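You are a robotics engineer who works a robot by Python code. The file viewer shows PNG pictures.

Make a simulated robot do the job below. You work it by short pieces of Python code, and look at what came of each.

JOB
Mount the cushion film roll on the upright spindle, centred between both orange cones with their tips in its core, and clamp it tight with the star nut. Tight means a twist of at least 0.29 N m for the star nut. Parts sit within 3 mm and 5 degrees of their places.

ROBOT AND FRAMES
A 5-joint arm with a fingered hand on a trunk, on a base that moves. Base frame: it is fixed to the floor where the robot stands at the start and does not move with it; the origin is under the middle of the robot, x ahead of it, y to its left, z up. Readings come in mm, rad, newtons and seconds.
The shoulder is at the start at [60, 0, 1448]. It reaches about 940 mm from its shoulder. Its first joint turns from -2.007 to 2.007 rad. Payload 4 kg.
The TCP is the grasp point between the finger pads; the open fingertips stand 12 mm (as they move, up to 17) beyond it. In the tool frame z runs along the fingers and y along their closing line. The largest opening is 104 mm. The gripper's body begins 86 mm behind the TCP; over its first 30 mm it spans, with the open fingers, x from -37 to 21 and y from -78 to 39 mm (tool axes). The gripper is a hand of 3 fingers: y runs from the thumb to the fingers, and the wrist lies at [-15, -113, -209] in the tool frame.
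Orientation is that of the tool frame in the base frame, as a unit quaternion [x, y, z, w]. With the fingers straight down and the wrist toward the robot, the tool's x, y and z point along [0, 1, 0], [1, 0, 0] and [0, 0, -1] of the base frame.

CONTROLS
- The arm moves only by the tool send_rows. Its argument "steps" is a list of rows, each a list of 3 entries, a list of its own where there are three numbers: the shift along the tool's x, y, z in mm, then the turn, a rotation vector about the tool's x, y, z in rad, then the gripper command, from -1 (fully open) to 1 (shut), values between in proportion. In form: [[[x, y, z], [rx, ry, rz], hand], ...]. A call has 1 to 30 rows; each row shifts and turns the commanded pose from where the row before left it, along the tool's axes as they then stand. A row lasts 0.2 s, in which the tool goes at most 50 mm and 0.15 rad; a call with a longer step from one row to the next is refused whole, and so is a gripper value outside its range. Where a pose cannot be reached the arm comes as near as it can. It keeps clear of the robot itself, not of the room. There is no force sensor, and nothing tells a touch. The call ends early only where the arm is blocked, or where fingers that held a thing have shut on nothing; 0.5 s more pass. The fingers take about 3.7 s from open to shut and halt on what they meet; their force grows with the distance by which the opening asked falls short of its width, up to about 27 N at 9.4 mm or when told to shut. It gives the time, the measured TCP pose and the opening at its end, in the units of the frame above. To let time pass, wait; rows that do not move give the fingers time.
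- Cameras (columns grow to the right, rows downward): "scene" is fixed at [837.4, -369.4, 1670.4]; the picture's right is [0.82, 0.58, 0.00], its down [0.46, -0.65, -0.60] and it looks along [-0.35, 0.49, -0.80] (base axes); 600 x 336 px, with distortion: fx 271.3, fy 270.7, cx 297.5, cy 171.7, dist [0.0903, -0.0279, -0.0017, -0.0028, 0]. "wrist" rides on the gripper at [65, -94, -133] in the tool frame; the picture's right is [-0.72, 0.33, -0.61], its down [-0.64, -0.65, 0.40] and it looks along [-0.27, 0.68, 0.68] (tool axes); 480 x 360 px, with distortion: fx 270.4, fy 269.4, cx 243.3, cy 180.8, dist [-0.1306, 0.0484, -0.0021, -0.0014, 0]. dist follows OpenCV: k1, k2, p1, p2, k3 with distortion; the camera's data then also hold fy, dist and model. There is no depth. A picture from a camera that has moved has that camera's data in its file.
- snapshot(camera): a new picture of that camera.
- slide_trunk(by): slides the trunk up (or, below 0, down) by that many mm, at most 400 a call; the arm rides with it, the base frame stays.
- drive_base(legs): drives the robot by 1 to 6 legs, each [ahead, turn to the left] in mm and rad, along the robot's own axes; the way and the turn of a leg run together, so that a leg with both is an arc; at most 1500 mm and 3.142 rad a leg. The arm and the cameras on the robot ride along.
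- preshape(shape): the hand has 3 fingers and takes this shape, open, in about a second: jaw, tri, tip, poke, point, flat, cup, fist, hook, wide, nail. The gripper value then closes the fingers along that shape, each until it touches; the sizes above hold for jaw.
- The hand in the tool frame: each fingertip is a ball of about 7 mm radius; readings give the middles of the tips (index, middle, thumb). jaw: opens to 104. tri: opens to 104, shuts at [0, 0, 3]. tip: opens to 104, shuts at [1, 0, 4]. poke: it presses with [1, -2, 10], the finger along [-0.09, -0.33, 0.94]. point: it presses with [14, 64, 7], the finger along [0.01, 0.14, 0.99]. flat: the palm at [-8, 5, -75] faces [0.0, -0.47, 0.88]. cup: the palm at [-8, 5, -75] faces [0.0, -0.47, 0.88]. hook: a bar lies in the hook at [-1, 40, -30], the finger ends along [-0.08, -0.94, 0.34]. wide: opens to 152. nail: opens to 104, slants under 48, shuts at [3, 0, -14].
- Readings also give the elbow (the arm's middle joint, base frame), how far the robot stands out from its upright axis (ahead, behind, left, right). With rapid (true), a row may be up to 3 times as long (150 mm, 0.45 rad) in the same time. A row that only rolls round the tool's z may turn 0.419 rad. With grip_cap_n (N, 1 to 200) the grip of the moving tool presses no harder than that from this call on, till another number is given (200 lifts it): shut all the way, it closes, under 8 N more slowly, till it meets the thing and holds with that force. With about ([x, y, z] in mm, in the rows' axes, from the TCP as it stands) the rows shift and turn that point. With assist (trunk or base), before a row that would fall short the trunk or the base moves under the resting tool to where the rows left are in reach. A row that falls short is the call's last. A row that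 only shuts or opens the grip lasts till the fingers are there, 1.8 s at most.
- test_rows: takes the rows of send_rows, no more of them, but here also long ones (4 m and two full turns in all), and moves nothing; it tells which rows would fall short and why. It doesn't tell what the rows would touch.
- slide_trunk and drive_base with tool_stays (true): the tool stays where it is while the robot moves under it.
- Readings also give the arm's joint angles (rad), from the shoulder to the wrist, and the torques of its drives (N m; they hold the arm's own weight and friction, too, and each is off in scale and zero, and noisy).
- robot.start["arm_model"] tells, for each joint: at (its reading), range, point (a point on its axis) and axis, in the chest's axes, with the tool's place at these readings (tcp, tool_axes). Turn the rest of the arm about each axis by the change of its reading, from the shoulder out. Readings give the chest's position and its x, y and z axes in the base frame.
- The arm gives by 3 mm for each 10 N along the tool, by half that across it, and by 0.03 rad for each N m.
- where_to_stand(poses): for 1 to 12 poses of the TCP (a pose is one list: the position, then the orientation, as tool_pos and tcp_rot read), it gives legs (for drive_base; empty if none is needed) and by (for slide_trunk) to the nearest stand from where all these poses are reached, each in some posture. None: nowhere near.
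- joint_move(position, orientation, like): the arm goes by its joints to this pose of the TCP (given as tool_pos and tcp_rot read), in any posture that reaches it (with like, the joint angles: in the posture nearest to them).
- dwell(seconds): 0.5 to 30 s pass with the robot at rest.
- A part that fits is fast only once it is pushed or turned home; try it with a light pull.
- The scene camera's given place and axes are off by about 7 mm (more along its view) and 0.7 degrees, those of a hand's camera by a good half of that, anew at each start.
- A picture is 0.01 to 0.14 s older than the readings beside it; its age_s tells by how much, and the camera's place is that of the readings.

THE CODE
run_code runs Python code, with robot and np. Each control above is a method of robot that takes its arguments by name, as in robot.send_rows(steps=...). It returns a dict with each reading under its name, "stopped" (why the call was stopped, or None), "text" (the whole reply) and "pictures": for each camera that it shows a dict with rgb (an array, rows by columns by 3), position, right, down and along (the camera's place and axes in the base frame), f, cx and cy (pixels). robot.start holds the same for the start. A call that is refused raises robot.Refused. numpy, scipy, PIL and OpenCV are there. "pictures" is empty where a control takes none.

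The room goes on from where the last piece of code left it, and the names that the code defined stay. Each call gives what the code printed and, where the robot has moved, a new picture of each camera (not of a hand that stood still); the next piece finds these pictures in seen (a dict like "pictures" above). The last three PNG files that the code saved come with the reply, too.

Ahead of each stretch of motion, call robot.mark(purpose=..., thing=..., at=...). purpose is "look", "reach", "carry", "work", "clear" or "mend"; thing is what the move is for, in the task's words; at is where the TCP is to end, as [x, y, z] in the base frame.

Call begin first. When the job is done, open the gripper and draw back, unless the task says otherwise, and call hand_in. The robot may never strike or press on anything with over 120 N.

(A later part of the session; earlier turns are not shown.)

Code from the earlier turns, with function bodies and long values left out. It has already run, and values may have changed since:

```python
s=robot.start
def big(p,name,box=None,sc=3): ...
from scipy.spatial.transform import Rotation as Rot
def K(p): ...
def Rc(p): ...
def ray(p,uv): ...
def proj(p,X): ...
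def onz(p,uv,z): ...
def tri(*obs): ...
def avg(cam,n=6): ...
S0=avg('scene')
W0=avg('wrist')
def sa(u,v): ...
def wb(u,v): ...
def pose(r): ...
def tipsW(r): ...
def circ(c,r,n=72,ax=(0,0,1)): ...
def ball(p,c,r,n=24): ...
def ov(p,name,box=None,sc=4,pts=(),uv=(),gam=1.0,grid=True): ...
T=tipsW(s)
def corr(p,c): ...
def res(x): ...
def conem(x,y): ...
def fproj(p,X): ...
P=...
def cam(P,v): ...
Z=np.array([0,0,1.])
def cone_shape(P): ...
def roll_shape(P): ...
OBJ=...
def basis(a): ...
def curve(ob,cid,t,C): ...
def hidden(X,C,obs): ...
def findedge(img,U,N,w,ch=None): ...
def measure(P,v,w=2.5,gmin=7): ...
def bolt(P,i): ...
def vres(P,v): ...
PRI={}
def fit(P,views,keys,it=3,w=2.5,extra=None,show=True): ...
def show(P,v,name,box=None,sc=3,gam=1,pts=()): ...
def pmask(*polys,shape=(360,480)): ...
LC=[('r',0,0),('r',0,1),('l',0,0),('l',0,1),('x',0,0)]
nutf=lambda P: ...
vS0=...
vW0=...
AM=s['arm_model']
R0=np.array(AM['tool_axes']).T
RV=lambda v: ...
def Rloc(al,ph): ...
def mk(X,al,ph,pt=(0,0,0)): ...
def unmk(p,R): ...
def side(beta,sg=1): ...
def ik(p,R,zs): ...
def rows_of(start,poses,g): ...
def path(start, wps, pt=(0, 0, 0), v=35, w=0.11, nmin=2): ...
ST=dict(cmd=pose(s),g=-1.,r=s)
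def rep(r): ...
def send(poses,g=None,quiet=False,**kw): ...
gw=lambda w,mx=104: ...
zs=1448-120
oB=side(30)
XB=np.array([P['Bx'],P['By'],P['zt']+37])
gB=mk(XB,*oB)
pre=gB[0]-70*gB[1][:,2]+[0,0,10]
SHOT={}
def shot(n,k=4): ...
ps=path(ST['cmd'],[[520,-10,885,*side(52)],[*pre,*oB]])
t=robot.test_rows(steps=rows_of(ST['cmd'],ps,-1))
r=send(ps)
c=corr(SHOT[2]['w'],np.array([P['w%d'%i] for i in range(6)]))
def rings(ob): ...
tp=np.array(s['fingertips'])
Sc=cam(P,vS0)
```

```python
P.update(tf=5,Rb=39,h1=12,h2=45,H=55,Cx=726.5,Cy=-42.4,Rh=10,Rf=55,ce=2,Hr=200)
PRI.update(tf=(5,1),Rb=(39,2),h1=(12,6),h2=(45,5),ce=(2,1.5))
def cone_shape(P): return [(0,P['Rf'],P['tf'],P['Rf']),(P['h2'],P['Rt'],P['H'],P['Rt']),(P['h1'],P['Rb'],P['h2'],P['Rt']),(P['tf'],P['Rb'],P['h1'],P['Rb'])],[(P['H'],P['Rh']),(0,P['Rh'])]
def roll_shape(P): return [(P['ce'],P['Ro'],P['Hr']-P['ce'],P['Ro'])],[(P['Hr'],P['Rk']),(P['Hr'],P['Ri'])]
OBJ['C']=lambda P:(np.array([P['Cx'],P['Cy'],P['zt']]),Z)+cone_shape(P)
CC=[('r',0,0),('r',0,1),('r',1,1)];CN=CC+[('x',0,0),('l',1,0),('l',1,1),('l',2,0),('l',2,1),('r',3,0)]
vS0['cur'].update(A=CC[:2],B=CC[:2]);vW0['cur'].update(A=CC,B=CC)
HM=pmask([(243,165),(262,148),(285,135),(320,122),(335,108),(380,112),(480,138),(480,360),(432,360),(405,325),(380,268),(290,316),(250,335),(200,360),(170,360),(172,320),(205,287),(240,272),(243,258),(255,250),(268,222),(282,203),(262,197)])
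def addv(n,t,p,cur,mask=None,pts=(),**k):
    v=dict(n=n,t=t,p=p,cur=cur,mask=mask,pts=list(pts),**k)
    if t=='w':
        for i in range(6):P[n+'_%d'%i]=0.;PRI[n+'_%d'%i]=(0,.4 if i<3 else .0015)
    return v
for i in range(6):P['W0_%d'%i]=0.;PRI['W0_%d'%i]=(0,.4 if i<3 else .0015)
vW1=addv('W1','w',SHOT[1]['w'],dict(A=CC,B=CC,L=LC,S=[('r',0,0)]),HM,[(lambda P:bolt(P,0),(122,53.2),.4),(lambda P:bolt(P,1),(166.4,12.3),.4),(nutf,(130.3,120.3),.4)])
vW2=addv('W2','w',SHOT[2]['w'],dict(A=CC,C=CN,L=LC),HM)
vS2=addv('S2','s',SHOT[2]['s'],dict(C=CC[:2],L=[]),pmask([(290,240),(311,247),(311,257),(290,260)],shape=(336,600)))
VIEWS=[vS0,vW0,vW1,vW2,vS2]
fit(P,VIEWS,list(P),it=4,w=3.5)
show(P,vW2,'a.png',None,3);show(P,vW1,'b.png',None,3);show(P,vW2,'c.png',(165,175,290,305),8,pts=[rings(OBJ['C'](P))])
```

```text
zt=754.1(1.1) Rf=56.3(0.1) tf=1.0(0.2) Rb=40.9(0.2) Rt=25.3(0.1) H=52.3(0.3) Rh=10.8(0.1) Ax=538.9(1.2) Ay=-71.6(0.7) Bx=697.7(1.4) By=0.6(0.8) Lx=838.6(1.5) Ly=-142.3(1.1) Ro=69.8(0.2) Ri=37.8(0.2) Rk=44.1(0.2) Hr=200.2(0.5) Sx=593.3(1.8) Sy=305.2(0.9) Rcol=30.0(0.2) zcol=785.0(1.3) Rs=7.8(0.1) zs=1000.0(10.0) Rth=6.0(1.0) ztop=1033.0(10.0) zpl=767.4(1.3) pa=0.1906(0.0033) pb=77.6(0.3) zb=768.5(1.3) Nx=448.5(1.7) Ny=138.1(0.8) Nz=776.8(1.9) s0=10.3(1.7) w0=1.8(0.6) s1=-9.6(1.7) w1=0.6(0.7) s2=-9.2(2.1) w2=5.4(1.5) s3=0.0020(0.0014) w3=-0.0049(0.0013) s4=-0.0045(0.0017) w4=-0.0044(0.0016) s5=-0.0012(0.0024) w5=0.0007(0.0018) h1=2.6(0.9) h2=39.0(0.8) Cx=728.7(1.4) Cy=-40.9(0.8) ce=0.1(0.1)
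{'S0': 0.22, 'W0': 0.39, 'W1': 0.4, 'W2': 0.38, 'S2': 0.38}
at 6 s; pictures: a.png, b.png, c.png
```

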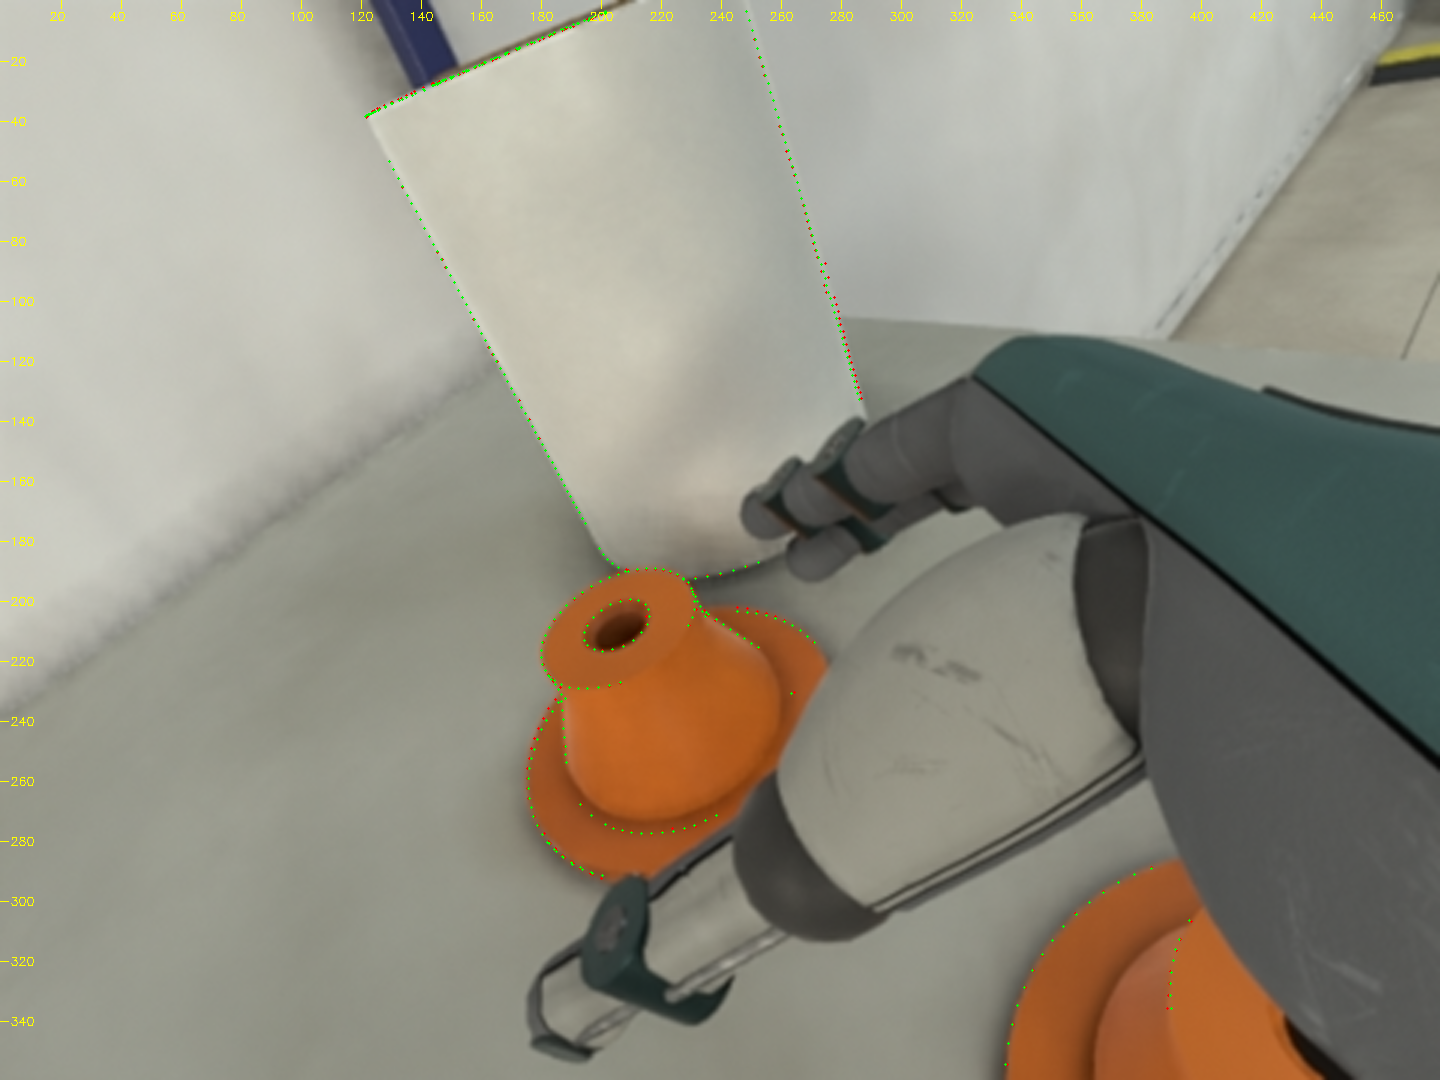

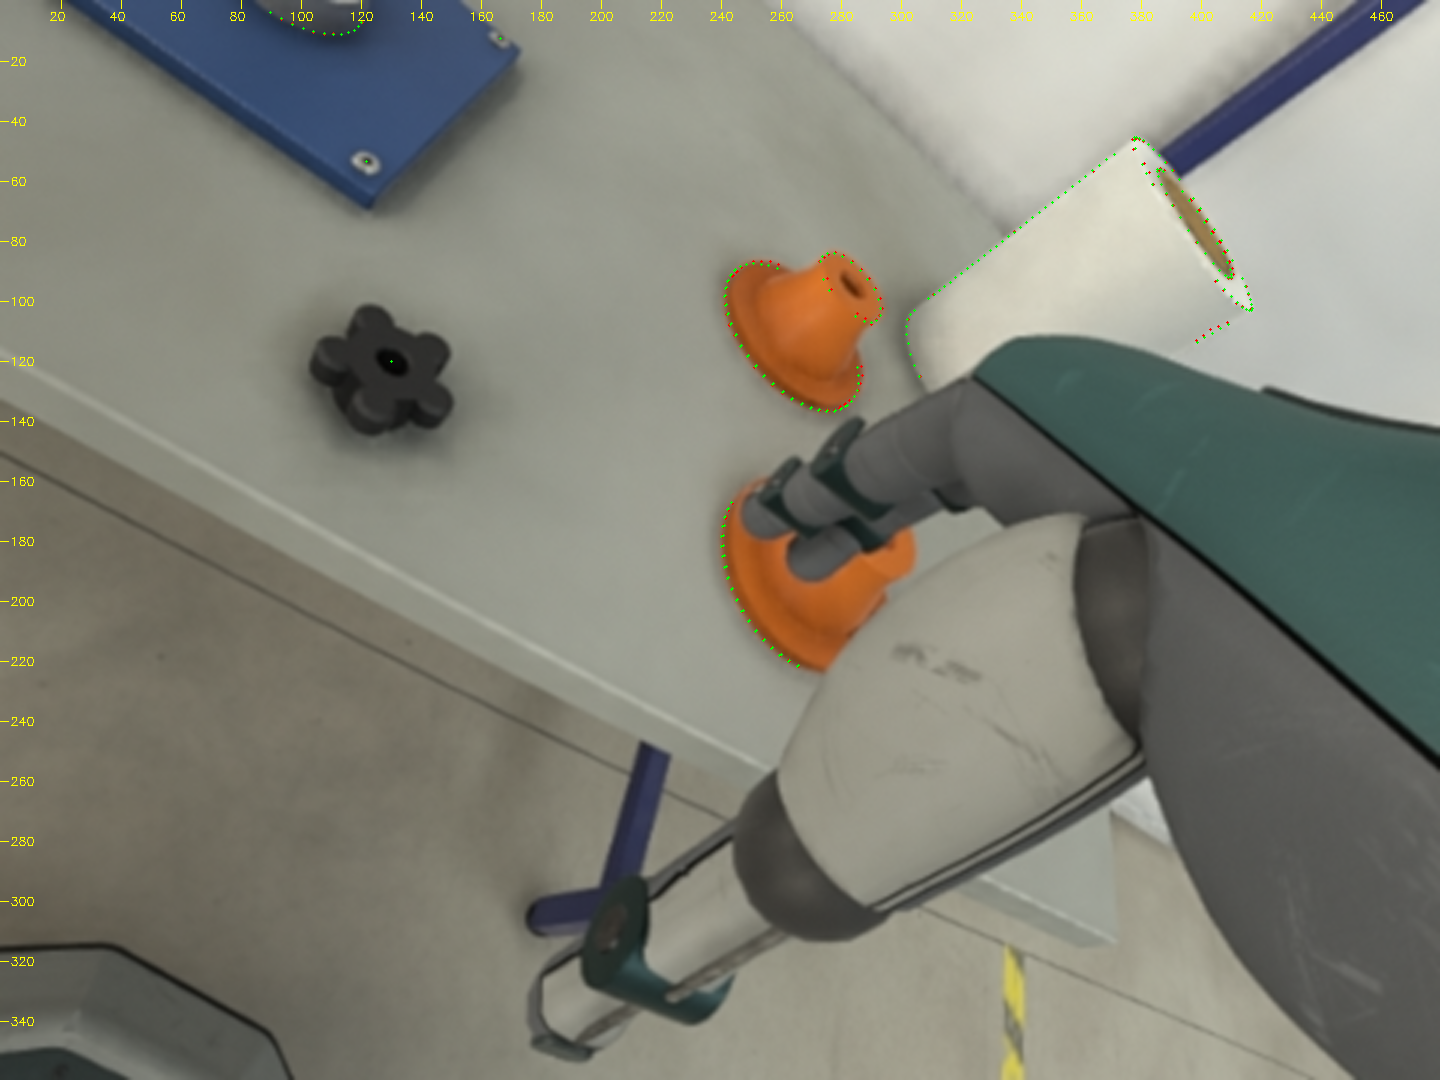

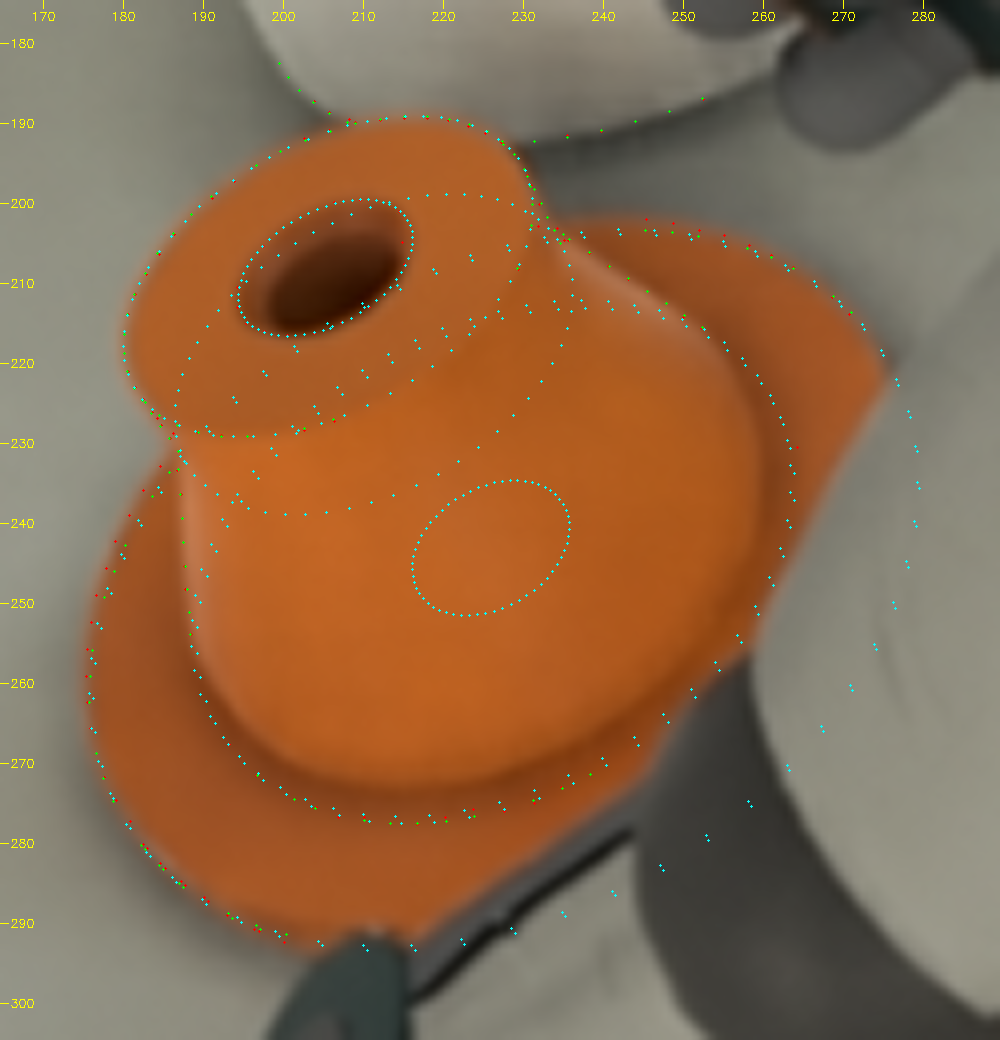

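```python
def hidden(X,C,obs,sg=1):
    d=C-X;d=sg*d/np.linalg.norm(d,axis=1)[:,None];ss=np.r_[np.arange(0.5,20,0.5),np.arange(20,330,2.)]
    Q=X[:,None]+d[:,None]*ss[None,:,None];hid=np.zeros(len(X),bool)
    for o,a,sol,ex in obs:
        h=(Q-o)@a;r=np.linalg.norm(Q-o-h[...,None]*a,axis=2)
        for h0,r0,h1,r1 in sol: hid|=((h>h0+.03)&(h<h1-.03)&(r<r0+(r1-r0)*(h-h0)/(h1-h0)-.05)).any(1)
    return hid
CONES=set('ABC')
def measure(P,v,w=2.5,gmin=7):
    c=cam(P,v);C=c['position'];obs=[OBJ[n](P) for n in v['cur']];E=[];img=np.asarray(v['p']['rgb'],float);Hh,Ww=img.shape[:2]
    for n,cids in v['cur'].items():
        ob=OBJ[n](P)
        for cid in cids:
            sil=len(cid)>3;cid=cid[:3]
            t=np.linspace(0,2*np.pi,40) if cid[0]!='l' else np.linspace(0,1,40)
            Lp=np.linalg.norm(np.diff(fproj(c,curve(ob,cid,t,C)),axis=0),axis=1).sum()
            m=int(np.clip(Lp/3,6,80))
            t=np.linspace(0,2*np.pi,m,endpoint=False) if cid[0]!='l' else np.linspace(.08,.92,m)
            X=curve(ob,cid,t,C);U=fproj(c,X);Tn=fproj(c,curve(ob,cid,t+1e-3,C))-U;N=np.c_[-Tn[:,1],Tn[:,0]];N/=np.linalg.norm(N,axis=1)[:,None]+1e-12
            rad=X-ob[0]-np.outer((X-ob[0])@ob[1],ob[1]);N*=np.sign(((fproj(c,X+rad*.01)-U)*N).sum(1))[:,None]
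            ok=~hidden(X,C,obs)&(U[:,0]>3)&(U[:,1]>3)&(U[:,0]<Ww-4)&(U[:,1]<Hh-4)&((X-C)@c['along']>0.5*np.linalg.norm(X-C,axis=1))
            if sil: ok&=~hidden(X,C,[ob],-1)
            if v.get('mask') is not None:
                ok&=v['mask'][np.clip(U[:,1].round().astype(int),0,Hh-1),np.clip(U[:,0].round().astype(int),0,Ww-1)]==0
            if not ok.any(): continue
            M,g=findedge(img,U[ok],N[ok],w);k=g>v.get('gmin',gmin)
            if k.any():E.append((n,cid,t[ok][k],M[k],N[ok][k]))
    v['E']=E
def vres(P,v):
    c=cam(P,v);r=[]
    for n,cid,t,M,N in v.get('E',[]):
        b=P['ob'+v['t']] if n in CONES and cid[0]!='x' else 0
        r.append((((fproj(c,curve(OBJ[n](P),cid,t,c['position']))-M)*N).sum(1)+b)/v.get('sig',.5))
    for f,uv,sg in v.get('pts',[]): r.append((fproj(c,f(P))[0]-uv)/sg)
    return np.concatenate(r) if r else np.zeros(0)
P.update(obs=.1,obw=.1,tf=5,h1=8,Rb=39,Rf=55,zt=752,H=54.5,h2=41,ce=2,Hr=204);PRI.update(obs=(0,.3),obw=(0,.3),tf=(5,2),h1=(8,2))
CC=[('r',0,0,1),('r',0,1,1),('r',1,1,1)];CN=CC+[('x',0,0),('l',1,0,1),('l',1,1,1),('l',2,0),('l',2,1)]
LC=[('r',0,0,1),('r',0,1,1),('l',0,0),('l',0,1)]
vS0['cur'].update(A=CC[:2],B=CC[:2],L=LC+[('x',1,0)]);vW0['cur'].update(A=CC,B=CC,L=LC);vW1['cur'].update(A=CC,B=CC,L=LC);vW2['cur'].update(A=CC,C=CN,L=LC+[('x',0,0,1)]);vS2['cur'].update(C=CC[:2])
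ctop=lambda k:(lambda P:np.array([P[k+'x'],P[k+'y'],P['zt']+P['H']-1.5]))
vS0['pts']+=[(ctop('A'),sa(211,719),.3),(ctop('B'),sa(510,772),.3)];vS2['pts']=[(ctop('C'),(325.7,253.1),.3)]
fit(P,VIEWS,list(P),it=4,w=2.5)
show(P,vW2,'c.png',(165,175,290,305),8,pts=[rings(OBJ['C'](P))])
T2=tipsW(SHOT[2]['r']);Sc=cam(P,vS2);ov(Sc,'b.png',(250,190,350,280),9,[ball(Sc,t,7) for t in T2])
Wc=cam(P,vW2);ov(Wc,'a.png',(160,130,320,360),4,[ball(Wc,t,7) for t in T2])
```

```text
zt=753.1(1.1) Rf=55.2(0.2) tf=6.4(0.5) Rb=39.5(0.9) Rt=24.9(0.2) H=54.9(0.4) Rh=10.7(0.1) Ax=539.7(1.1) Ay=-71.0(0.7) Bx=698.7(1.4) By=0.1(0.8) Lx=839.2(1.5) Ly=-143.3(1.1) Ro=69.7(0.2) Ri=37.7(0.2) Rk=2.8(6.3) Hr=201.1(0.6) Sx=596.2(1.7) Sy=305.2(0.9) Rcol=30.0(0.2) zcol=785.2(1.3) Rs=7.8(0.1) zs=1000.0(10.0) Rth=6.0(1.0) ztop=1033.0(10.0) zpl=767.5(1.3) pa=0.1857(0.0033) pb=77.6(0.3) zb=768.6(1.3) Nx=450.4(1.6) Ny=138.8(0.8) Nz=776.9(1.9) s0=10.1(1.8) w0=1.0(0.6) s1=-6.2(1.8) w1=-1.4(0.6) s2=-9.2(2.3) w2=6.1(1.4) s3=0.0051(0.0016) w3=-0.0077(0.0015) s4=-0.0022(0.0019) w4=-0.0019(0.0016) s5=0.0033(0.0024) w5=0.0033(0.0018) h1=8.2(1.8) h2=41.9(1.0) Cx=728.1(1.4) Cy=-41.3(0.8) ce=0.6(0.2) obs=-0.1(0.1) obw=-0.0(0.1)
{'S0': 0.32, 'W0': 0.19, 'W1': 0.22, 'W2': 0.23, 'S2': 0.12}
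at 6 s; pictures: c.png, b.png, a.png
```

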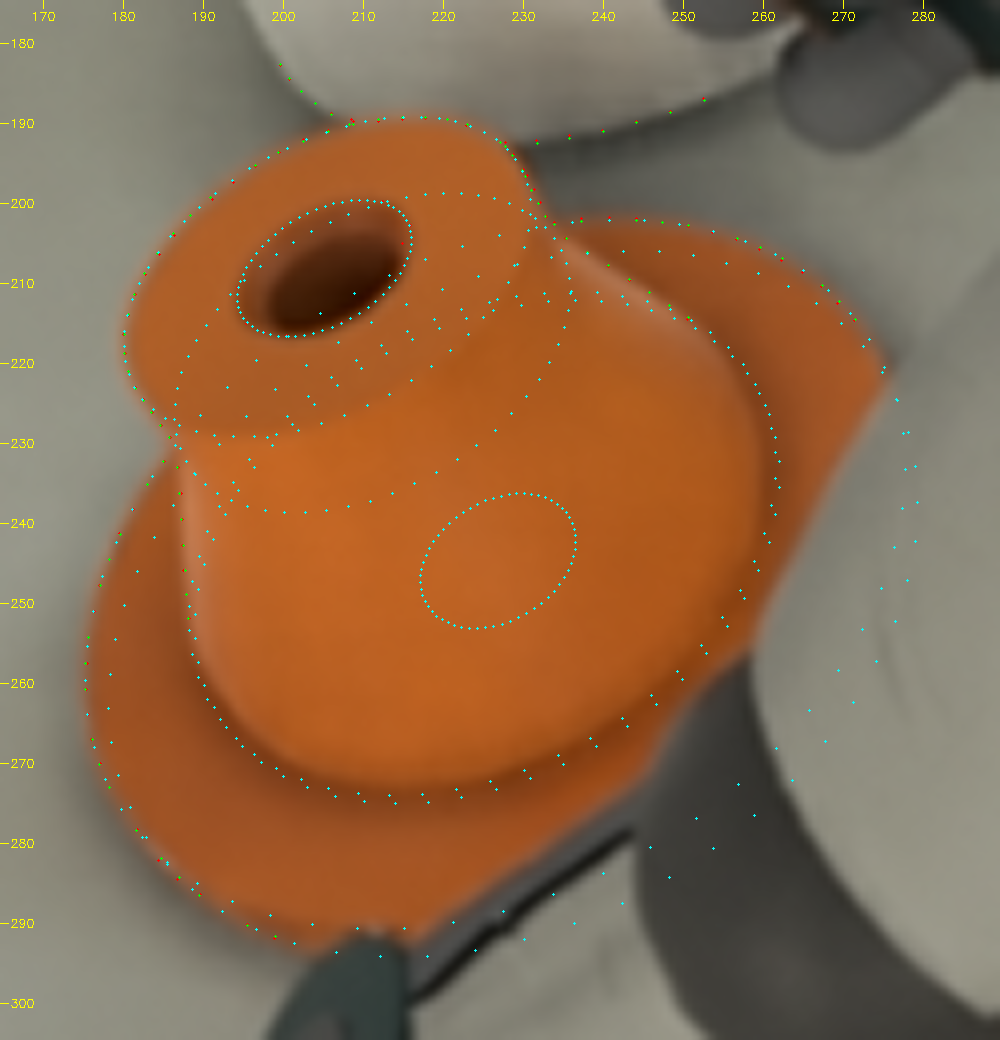

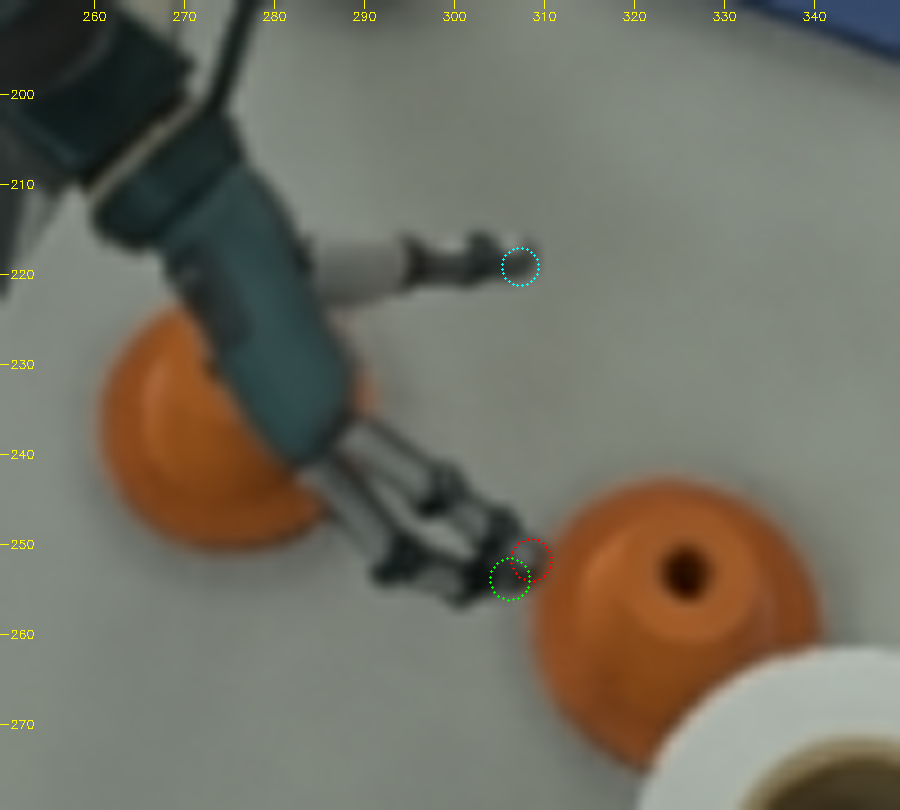

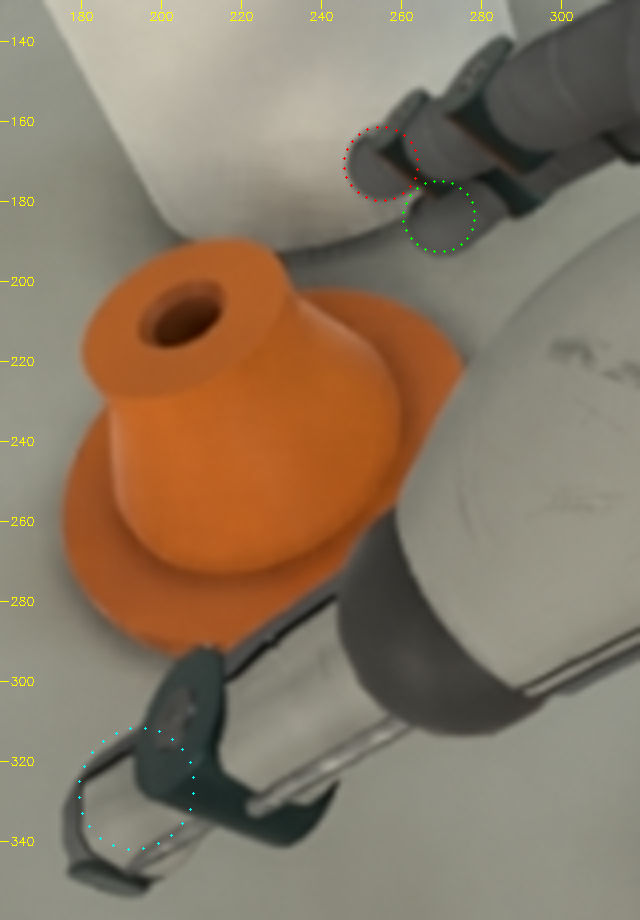

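```python
P['Rk']=44;PRI['Rk']=(44,.5)
oB=side(50);ptB=np.array([-1.5,0,8.]);XB=np.array([P['Cx'],P['Cy'],P['zt']+46.5]);gB=mk(XB,*oB,ptB)
ps=path(ST['cmd'],[[*(XB-38*gB[1][:,2]+[0,0,6]),*oB],[*XB,*oB]],ptB,v=16,w=.09)
gs=np.interp(np.arange(len(ps)),[-1,3],[-1,gw(72)])
def dist_solid(X,ob):
    o,a,sol,ex=ob;h=(X-o)@a;r=np.linalg.norm(X-o-np.outer(h,a),axis=1)
    Q=np.vstack([np.c_[np.linspace(h0,h1,40),np.linspace(r0,r1,40)] for h0,r0,h1,r1 in sol])
    return np.hypot(h[:,None]-Q[:,0],np.maximum(r[:,None]-Q[:,1],0)).min(1)
tp=np.array([[6,43,8],[-11,43,8],[0,-43,8]])
dC=[dist_solid(tp@R.T+p,OBJ['C'](P)).min() for p,R in ps];dL=[dist_solid(np.array([[24,62,0],[-28,62,0],[0,62,-50]])@R.T+p,OBJ['L'](P)).min() for p,R in ps]
print(np.array(dC),np.array(dL),ik(*gB,zs))
if min(dC)>14 and min(dL)>10:
    robot.mark(purpose='reach',thing='lower orange cone',at=gB[0].tolist())
    r=send(ps,gs);shot(3)
    c=corr(SHOT[3]['w'],np.array([P['w%d'%i] for i in range(6)]))
    ov(c,'a.png',(130,130,360,360),5,[rings(OBJ['C'](P))]+[ball(c,t,7) for t in tipsW(r)]);print(tipsW(r)-[P['Cx'],P['Cy'],P['zt']])
```

```text
[38.583 36.604 34.939 34.345 34.688 35.65  24.282 16.685 16.972 16.563] [84.257 74.817 61.754 48.646 34.571 21.008 15.848 15.829 17.39  18.625] [610.004   1.595   1.23   -0.596   0.949]
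stop None t 8.0 pos [723.1 -43.6 806.2] err [-2.072  0.445 -0.482] rot err [ 0.004  0.001 -0.   ] w 71.2 
 tips [[5.5, 41.4, 4.1], [-10.4, 42.8, 3.7], [0.2, -44.6, 2.8]] 
 q [0.12, 1.592, 0.0, 1.236, 0.0, -0.597, 0.953] tq [0.07, -27.57, -0.84, -4.39, 0.08, -1.22, -0.01] chest [0.0, 1.0, 1327.5]
[[ 28.007 -28.149  53.359]
 [ 19.771 -37.544  43.418]
 [-33.712  31.953  51.269]]
at 8 s; pictures: scene, wrist, a.png
```

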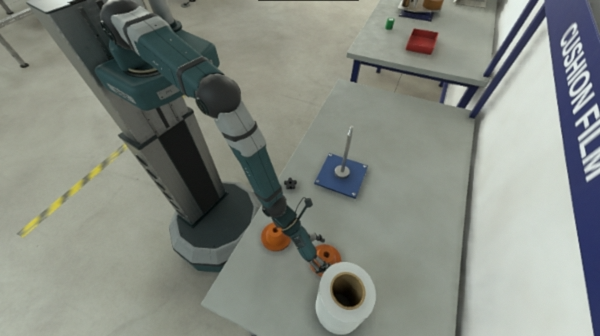

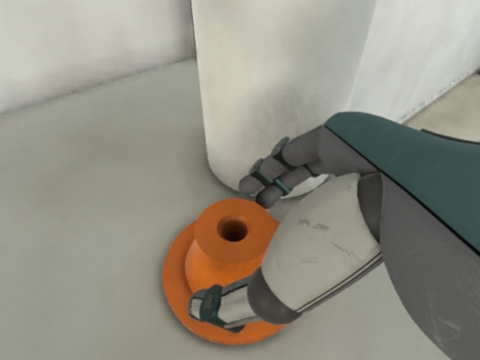

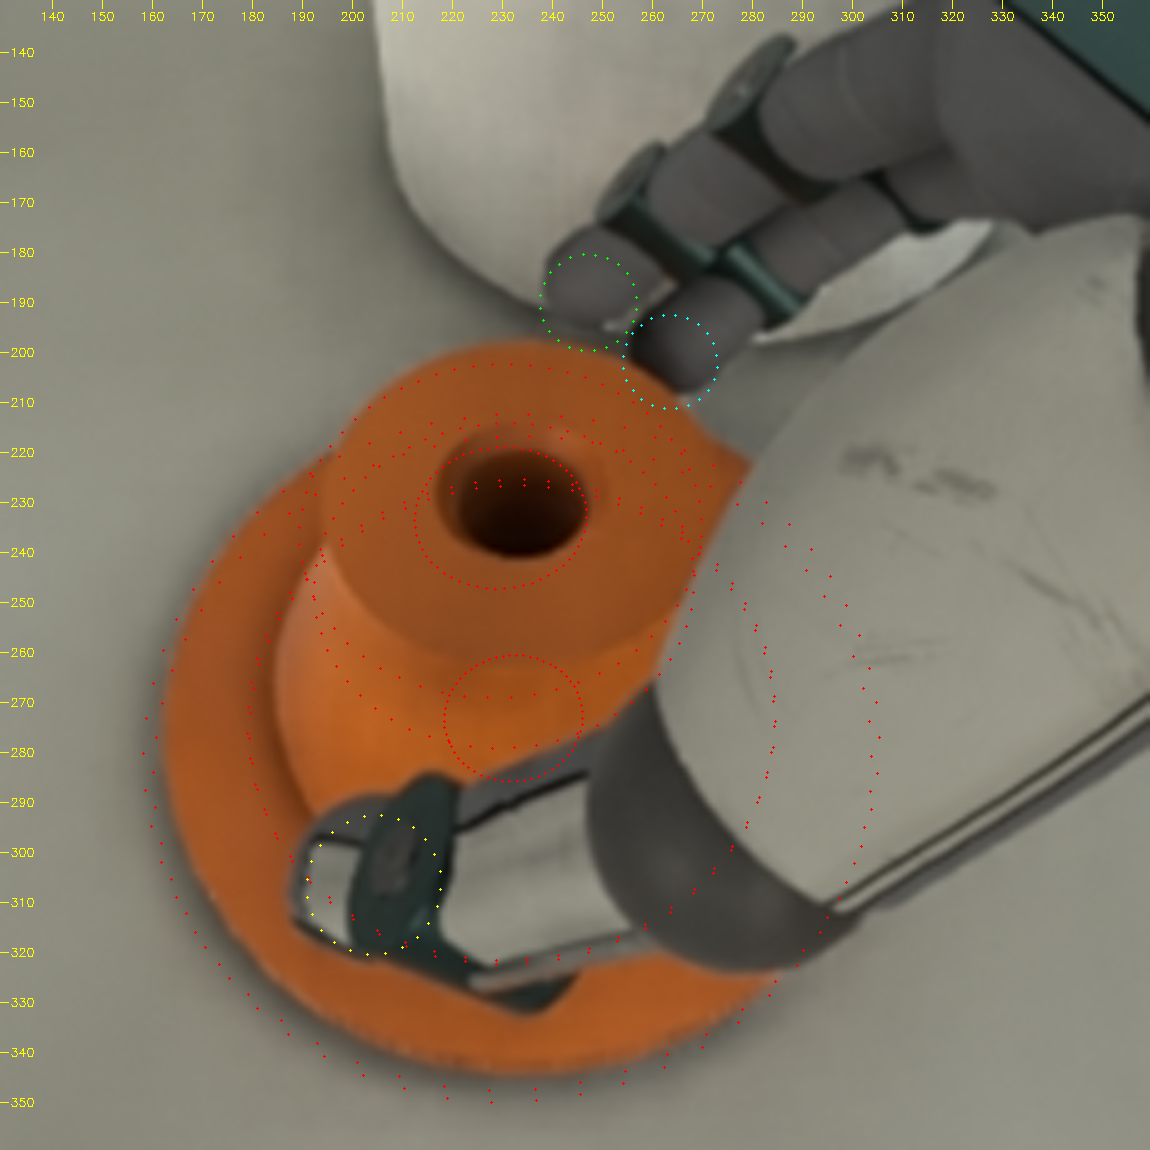

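```python
def camtool(pic,r):
    p,R=pose(r);U,_,Vt=np.linalg.svd(Rc(pic));return R.T@(pic['position']-p),Rot.from_matrix(R.T@U@Vt).as_rotvec()
print(camtool(W0,s))
for n in SHOT: print(n,camtool(SHOT[n]['w'],SHOT[n]['r']))
print(r['pictures'].keys(),r['text'])
print(camtool(seen['wrist'],r))
for k,pc in r['pictures'].items():
    if k=='wrist':print(camtool(pc,r))
```

```text
(array([  63.935,  -96.108, -132.595]), array([-0.675,  0.839,  2.345]))
1 (array([  63.658,  -95.833, -132.643]), array([-0.676,  0.838,  2.344]))
2 (array([  64.694,  -94.744, -132.036]), array([-0.676,  0.837,  2.345]))
3 (array([  66.721,  -92.966, -133.047]), array([-0.68 ,  0.837,  2.346]))
dict_keys([]) t: 8.0
tool_pos: [723.1, -43.6, 806.2]
tcp_rot: [0.876, 0.34, 0.319, -0.126]
grip_width: 71.2
shape: jaw
fingertips: [[5.5, 41.4, 4.1], [-10.4, 42.8, 3.7], [0.2, -44.6, 2.8]]
joint angles: [0.12, 1.592, 0.0, 1.236, 0.0, -0.597, 0.953]
joint torques: [0.07, -27.57, -0.84, -4.39, 0.08, -1.22, -0.01]
elbow: [396.2, -40.8, 1284.6]
joints allow a turn about the tool's z of: [0.0, 0.0]
trunk travel left (down, up): [-841.0, 149.0]
robot x, y, heading: [-1.4, 0.6, -0.001]
stands out: [770.0, 286.0, 326.0, 326.0]
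chest position: [0.0, 1.0, 1327.5]
chest axes: [[1.0, 0.0, -0.0001], [0.0, 1.0, 0.0], [0.0001, 0.0, 1.0]]
(array([  66.721,  -92.966, -133.047]), array([-0.68 ,  0.837,  2.346]))
at 8 s; pictures: none, as the robot has not moved
```

```python
def camin(pic,po):
    p,R=po;U,_,Vt=np.linalg.svd(Rc(pic));return R.T@(pic['position']-p),Rot.from_matrix(R.T@U@Vt).as_rotvec()
def fk(r):
    q=r['joint angles'];p=np.array(AM['tcp'],float);R=R0.copy()
    for j in (6,5,3,1,0):
        a=np.array(AM['axis'][j]);a/=np.linalg.norm(a);M=RV(a*(q[j]-AM['at'][j]));c=np.array(AM['point'][j]);p=c+M@(p-c);R=M@R
    Cx=np.array(r['chest axes']).T
    return np.array(r['chest position'])+Cx@p,Cx@R
print(0,camin(W0,fk(s)),pose(s)[0]-fk(s)[0])
for n,h in SHOT.items(): print(n,'cmd',*camin(h['w'],h['cmd']),'fk',*camin(h['w'],fk(h['r'])),'read-fk',pose(h['r'])[0]-fk(h['r'])[0],'cmd-fk',h['cmd'][0]-fk(h['r'])[0])
```

```text
0 (array([  64.024,  -93.77 , -131.649]), array([-0.677,  0.836,  2.345])) [ 2.097 -0.238 -0.964]
1 cmd [  64.038  -95.909 -133.394] [-0.674  0.841  2.343] fk [  63.249  -93.895 -132.895] [-0.678  0.839  2.345] read-fk [ 1.999 -0.621  0.387] cmd-fk [ 1.799 -1.321 -0.413]
2 cmd [  65.351  -93.623 -132.012] [-0.677  0.834  2.348] fk [  65.315  -93.298 -132.707] [-0.676  0.834  2.345] read-fk [ 0.5   -1.145  0.728] cmd-fk [-0.158 -0.777  0.524]
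3 cmd [  65.487  -94.156 -133.835] [-0.678  0.834  2.35 ] fk [  64.829  -91.986 -134.316] [-0.679  0.837  2.346] read-fk [-0.967 -2.203 -0.248] cmd-fk [ 1.106 -2.648  0.234]
at 8 s; pictures: none, as the robot has not moved
```

```python
MP=np.array([65,-94.2,-132.9]);MR=RV([-0.677,0.8375,2.345])
def setcam(pic,po):
    q=dict(pic);q['position']=po[0]+po[1]@MP;q['right'],q['down'],q['along']=(po[1]@MR).T;return q
def est(pic,r):
    p,R=pose(r);U,_,Vt=np.linalg.svd(Rc(pic));R2=U@Vt@MR.T;Rm=Rot.from_matrix([R,R2]).mean().as_matrix()
    return (p+pic['position']-Rm@MP)/2,Rm
def wview(n,h,cur,mask=None,pts=(),**k):
    po=est(h['w'],h['r']);v=addv(n,'w',setcam(h['w'],po),cur,mask,pts,**k);v['po']=po
    for i in range(6):PRI[n+'_%d'%i]=(0,.7 if i<3 else .0015)
    return v
def tview(n,h,cur={},mask=None,pts=(),**k): return dict(n=n,t='w',p=setcam(h['w'],(np.zeros(3),np.eye(3))),cur=cur,mask=mask,pts=list(pts),**k)
def toolpose(P,v):
    c=cam(P,v);m=cam(P,vT);R=Rc(c)@Rc(m).T;return c['position']-R@m['position'],R
SHOT[0]=dict(w=W0,s=S0,r=s)
K_=lambda x:(lambda P:np.array(x,float))
vW0=wview('W0',SHOT[0],vW0['cur'],vW0['mask'],vW0['pts'][:5]);vW1=wview('W1',SHOT[1],vW1['cur'],HM,vW1['pts']);vW2=wview('W2',SHOT[2],vW2['cur'],HM)
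HM3=pmask([(235,175),(285,132),(335,108),(480,138),(480,360),(300,335),(250,325),(236,337),(185,320),(185,290),(215,280),(245,275),(257,262),(268,225),(278,212),(255,210),(235,196)])
vW3=wview('W3',SHOT[3],dict(C=CN,L=LC),HM3)
f0=s['fingertips'];f3=SHOT[3]['r']['fingertips']
vT=tview('T',SHOT[0],pts=[(K_(f0[0]),(255,171),.8),(K_(f0[1]),(270.3,185),.8),(K_(f3[0]),(248,185),1.),(K_(f3[1]),(265.3,198.7),1.)])
vS0['pts']=vS0['pts'][:5]+vS0['pts'][7:]+[(K_(T[1]),(249.3,158.3),.7),(K_(T[2]),(223.8,140.2),.8)]
VIEWS=[vS0,vW0,vW1,vW2,vS2,vW3,vT]
vW3['pts']=[(lambda P:np.array([P['Cx'],P['Cy'],P['zt']+P['H']]),(233.7,227),1.5)]
fit(P,VIEWS,list(P),it=5,w=5)
po=toolpose(P,vW3);print(po[0],np.array(f3)@po[1].T+po[0]-[P['Cx'],P['Cy'],P['zt']]);print('neck in tool',po[1].T@([P['Cx'],P['Cy'],P['zt']+46.5]-po[0]),vres(P,vT))
show(P,vW3,'a.png',(130,0,400,360),3)
```

```text
zt=752.7(1.2) Rf=53.8(0.2) tf=6.5(0.4) Rb=38.6(0.8) Rt=24.8(0.2) H=53.4(0.4) Rh=8.9(0.1) Ax=539.6(1.1) Ay=-71.1(0.7) Bx=698.7(1.3) By=-0.2(0.8) Lx=838.2(1.4) Ly=-143.4(1.0) Ro=69.9(0.2) Ri=37.8(0.2) Rk=44.0(0.5) Hr=201.2(0.5) Sx=596.6(1.6) Sy=305.0(1.0) Rcol=30.0(0.2) zcol=784.1(1.4) Rs=7.8(0.1) zs=1000.0(10.0) Rth=6.0(1.0) ztop=1033.0(10.0) zpl=766.4(1.4) pa=0.1857(0.0031) pb=77.6(0.3) zb=767.5(1.4) Nx=450.8(1.6) Ny=138.5(0.9) Nz=776.1(2.0) s0=8.1(1.7) w0=0.1(0.5) s1=-9.6(1.9) w1=-0.4(0.5) s2=-7.9(2.2) w2=6.3(1.6) s3=0.0014(0.0015) w3=-0.0082(0.0014) s4=-0.0000(0.0018) w4=-0.0010(0.0015) s5=0.0049(0.0023) w5=0.0029(0.0016) h1=7.8(1.8) h2=40.3(0.9) Cx=728.6(1.3) Cy=-42.0(0.8) ce=0.5(0.2) obs=0.3(0.1) obw=0.5(0.1)
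{'S0': 0.29, 'W0': 0.19, 'W1': 0.21, 'W2': 0.46, 'S2': 0.22, 'W3': 0.56, 'T': 0.68}
[724.255 -42.966 806.188] [[ 28.54  -26.964  53.596]
 [ 20.232 -36.326  43.682]
 [-32.932  33.396  51.705]]
neck in tool [-1.497  2.294  7.801] [-0.016  0.17  -1.019 -0.951 -0.269  1.31  -1.288 -0.41 ]
at 8 s; pictures: a.png
```

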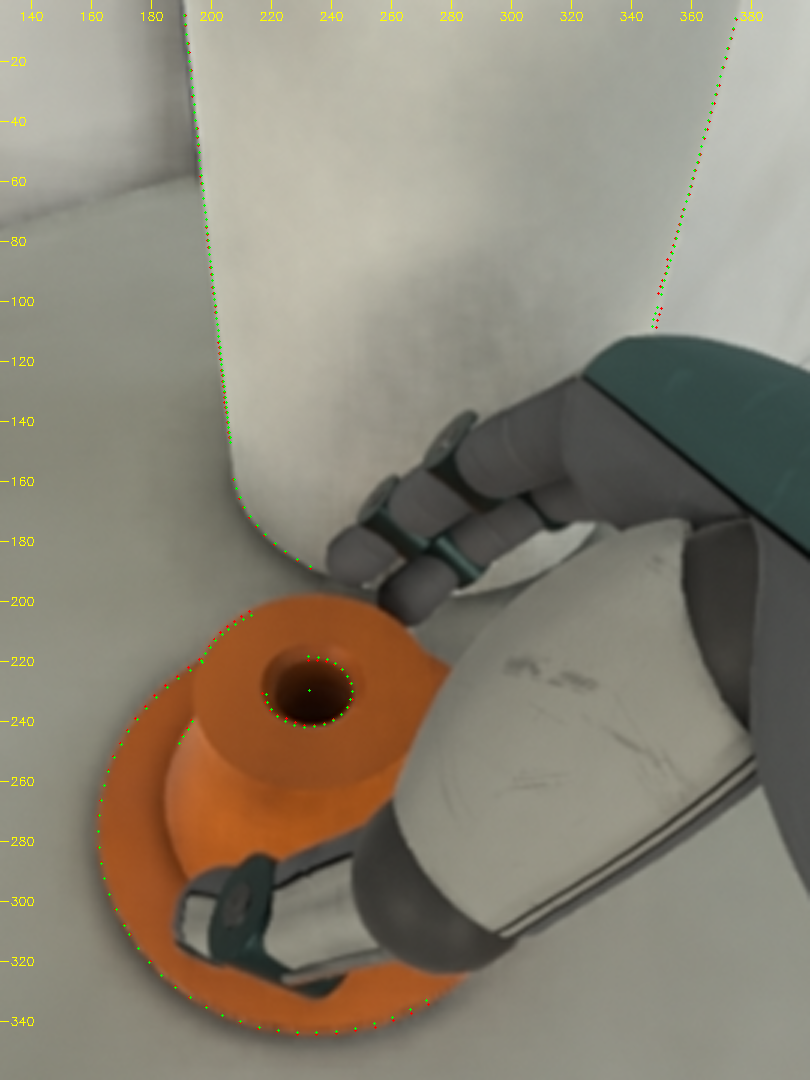

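```python
P.update(Rh=10.7,Rf=55.1,H=55,obw=0,obs=0)
vW3['cur']['C']=CC+[('l',1,0,1),('l',1,1,1)];vW3['pts'][0]=(vW3['pts'][0][0],(233.7,227),.5)
fit(P,VIEWS,list(P),it=4,w=4,show=False)
vW3['cur']['C']+=[('x',0,0)];vW3['gmin']=4;vW3['pts']=[]
fit(P,VIEWS,list(P),it=2,w=1.5)
po=toolpose(P,vW3);print(po[0],np.array(f3)@po[1].T+po[0]-[P['Cx'],P['Cy'],P['zt']]);print('neck in tool',po[1].T@([P['Cx'],P['Cy'],P['zt']+46.5]-po[0]),vres(P,vT))
show(P,vW3,'a.png',(150,170,320,360),6,pts=[rings(OBJ['C'](P))])
```

```text
zt=752.6(1.2) Rf=54.5(0.2) tf=7.4(0.4) Rb=39.5(0.9) Rt=24.7(0.2) H=55.2(0.4) Rh=10.7(0.1) Ax=539.8(1.1) Ay=-71.4(0.7) Bx=698.7(1.3) By=-0.3(0.8) Lx=837.3(1.4) Ly=-143.0(1.0) Ro=69.8(0.2) Ri=37.7(0.2) Rk=44.1(0.5) Hr=201.8(0.5) Sx=596.5(1.6) Sy=304.6(1.0) Rcol=30.0(0.2) zcol=784.2(1.4) Rs=7.8(0.1) zs=1000.0(10.0) Rth=6.0(1.0) ztop=1033.0(10.0) zpl=766.6(1.4) pa=0.1863(0.0031) pb=77.5(0.3) zb=767.7(1.4) Nx=451.0(1.6) Ny=138.3(0.9) Nz=775.8(1.9) s0=7.4(1.7) w0=-0.2(0.5) s1=-11.3(1.9) w1=-0.1(0.5) s2=-5.8(2.2) w2=6.6(1.6) s3=-0.0006(0.0015) w3=-0.0068(0.0014) s4=0.0006(0.0018) w4=0.0000(0.0015) s5=0.0048(0.0022) w5=0.0034(0.0016) h1=8.2(1.8) h2=42.2(0.9) Cx=728.3(1.3) Cy=-42.2(0.8) ce=0.2(0.2) obs=0.1(0.1) obw=0.1(0.1)
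{'S0': 0.23, 'W0': 0.21, 'W1': 0.21, 'W2': 0.46, 'S2': 0.23, 'W3': 0.43, 'T': 0.69}
[723.908 -42.346 805.952] [[ 28.472 -26.248  53.5  ]
 [ 20.135 -35.576  43.58 ]
 [-32.808  34.309  51.648]]
neck in tool [-1.872  2.884  7.379] [ 0.095  0.058 -0.894 -1.038 -0.162  1.219 -1.164 -0.481]
at 8 s; pictures: a.png
```

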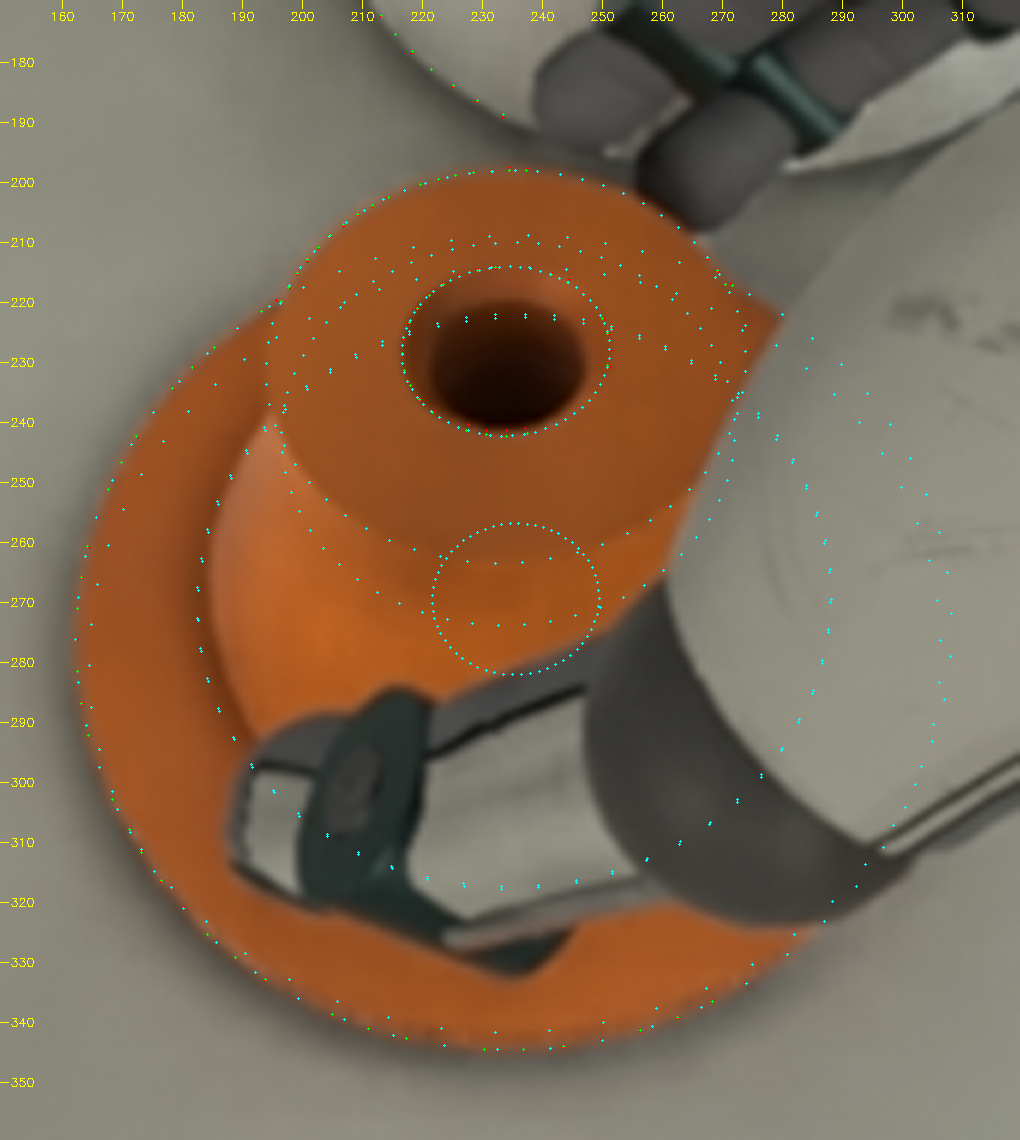

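```python
p,R=ST['cmd'];g2=mk(p+R@[0,3,3.5],*oB)
robot.mark(purpose='reach',thing='lower orange cone',at=g2[0].tolist())
r=send([g2,g2,g2],[gw(66),1,1],grip_cap_n=20);shot(4)
c=cam(P,dict(n='x',t='w',p=setcam(SHOT[4]['w'],est(SHOT[4]['w'],r))))
ov(c,'a.png',(130,130,360,360),5,[rings(OBJ['C'](P))]+[ball(c,t,7) for t in tipsW(r)]);print(tipsW(r)-[P['Cx'],P['Cy'],P['zt']])
```

```text
stop None t 10.1 pos [728.7 -44.3 804.3] err [-0.158  0.435  0.3  ] rot err [ 0.004  0.001 -0.   ] w 45.1 
 tips [[6.0, 29.6, 4.3], [-11.2, 34.1, 4.0], [0.0, -28.7, 3.0]] 
 q [0.122, 1.604, 0.0, 1.21, 0.0, -0.583, 0.953] tq [-0.86, -26.64, -0.53, -3.97, 0.07, -0.89, -0.08] chest [-0.1, 1.0, 1327.5]
[[ 25.86  -18.915  52.186]
 [ 19.032 -31.221  41.318]
 [-17.538  20.406  49.539]]
at 10 s; pictures: scene, wrist, a.png
```

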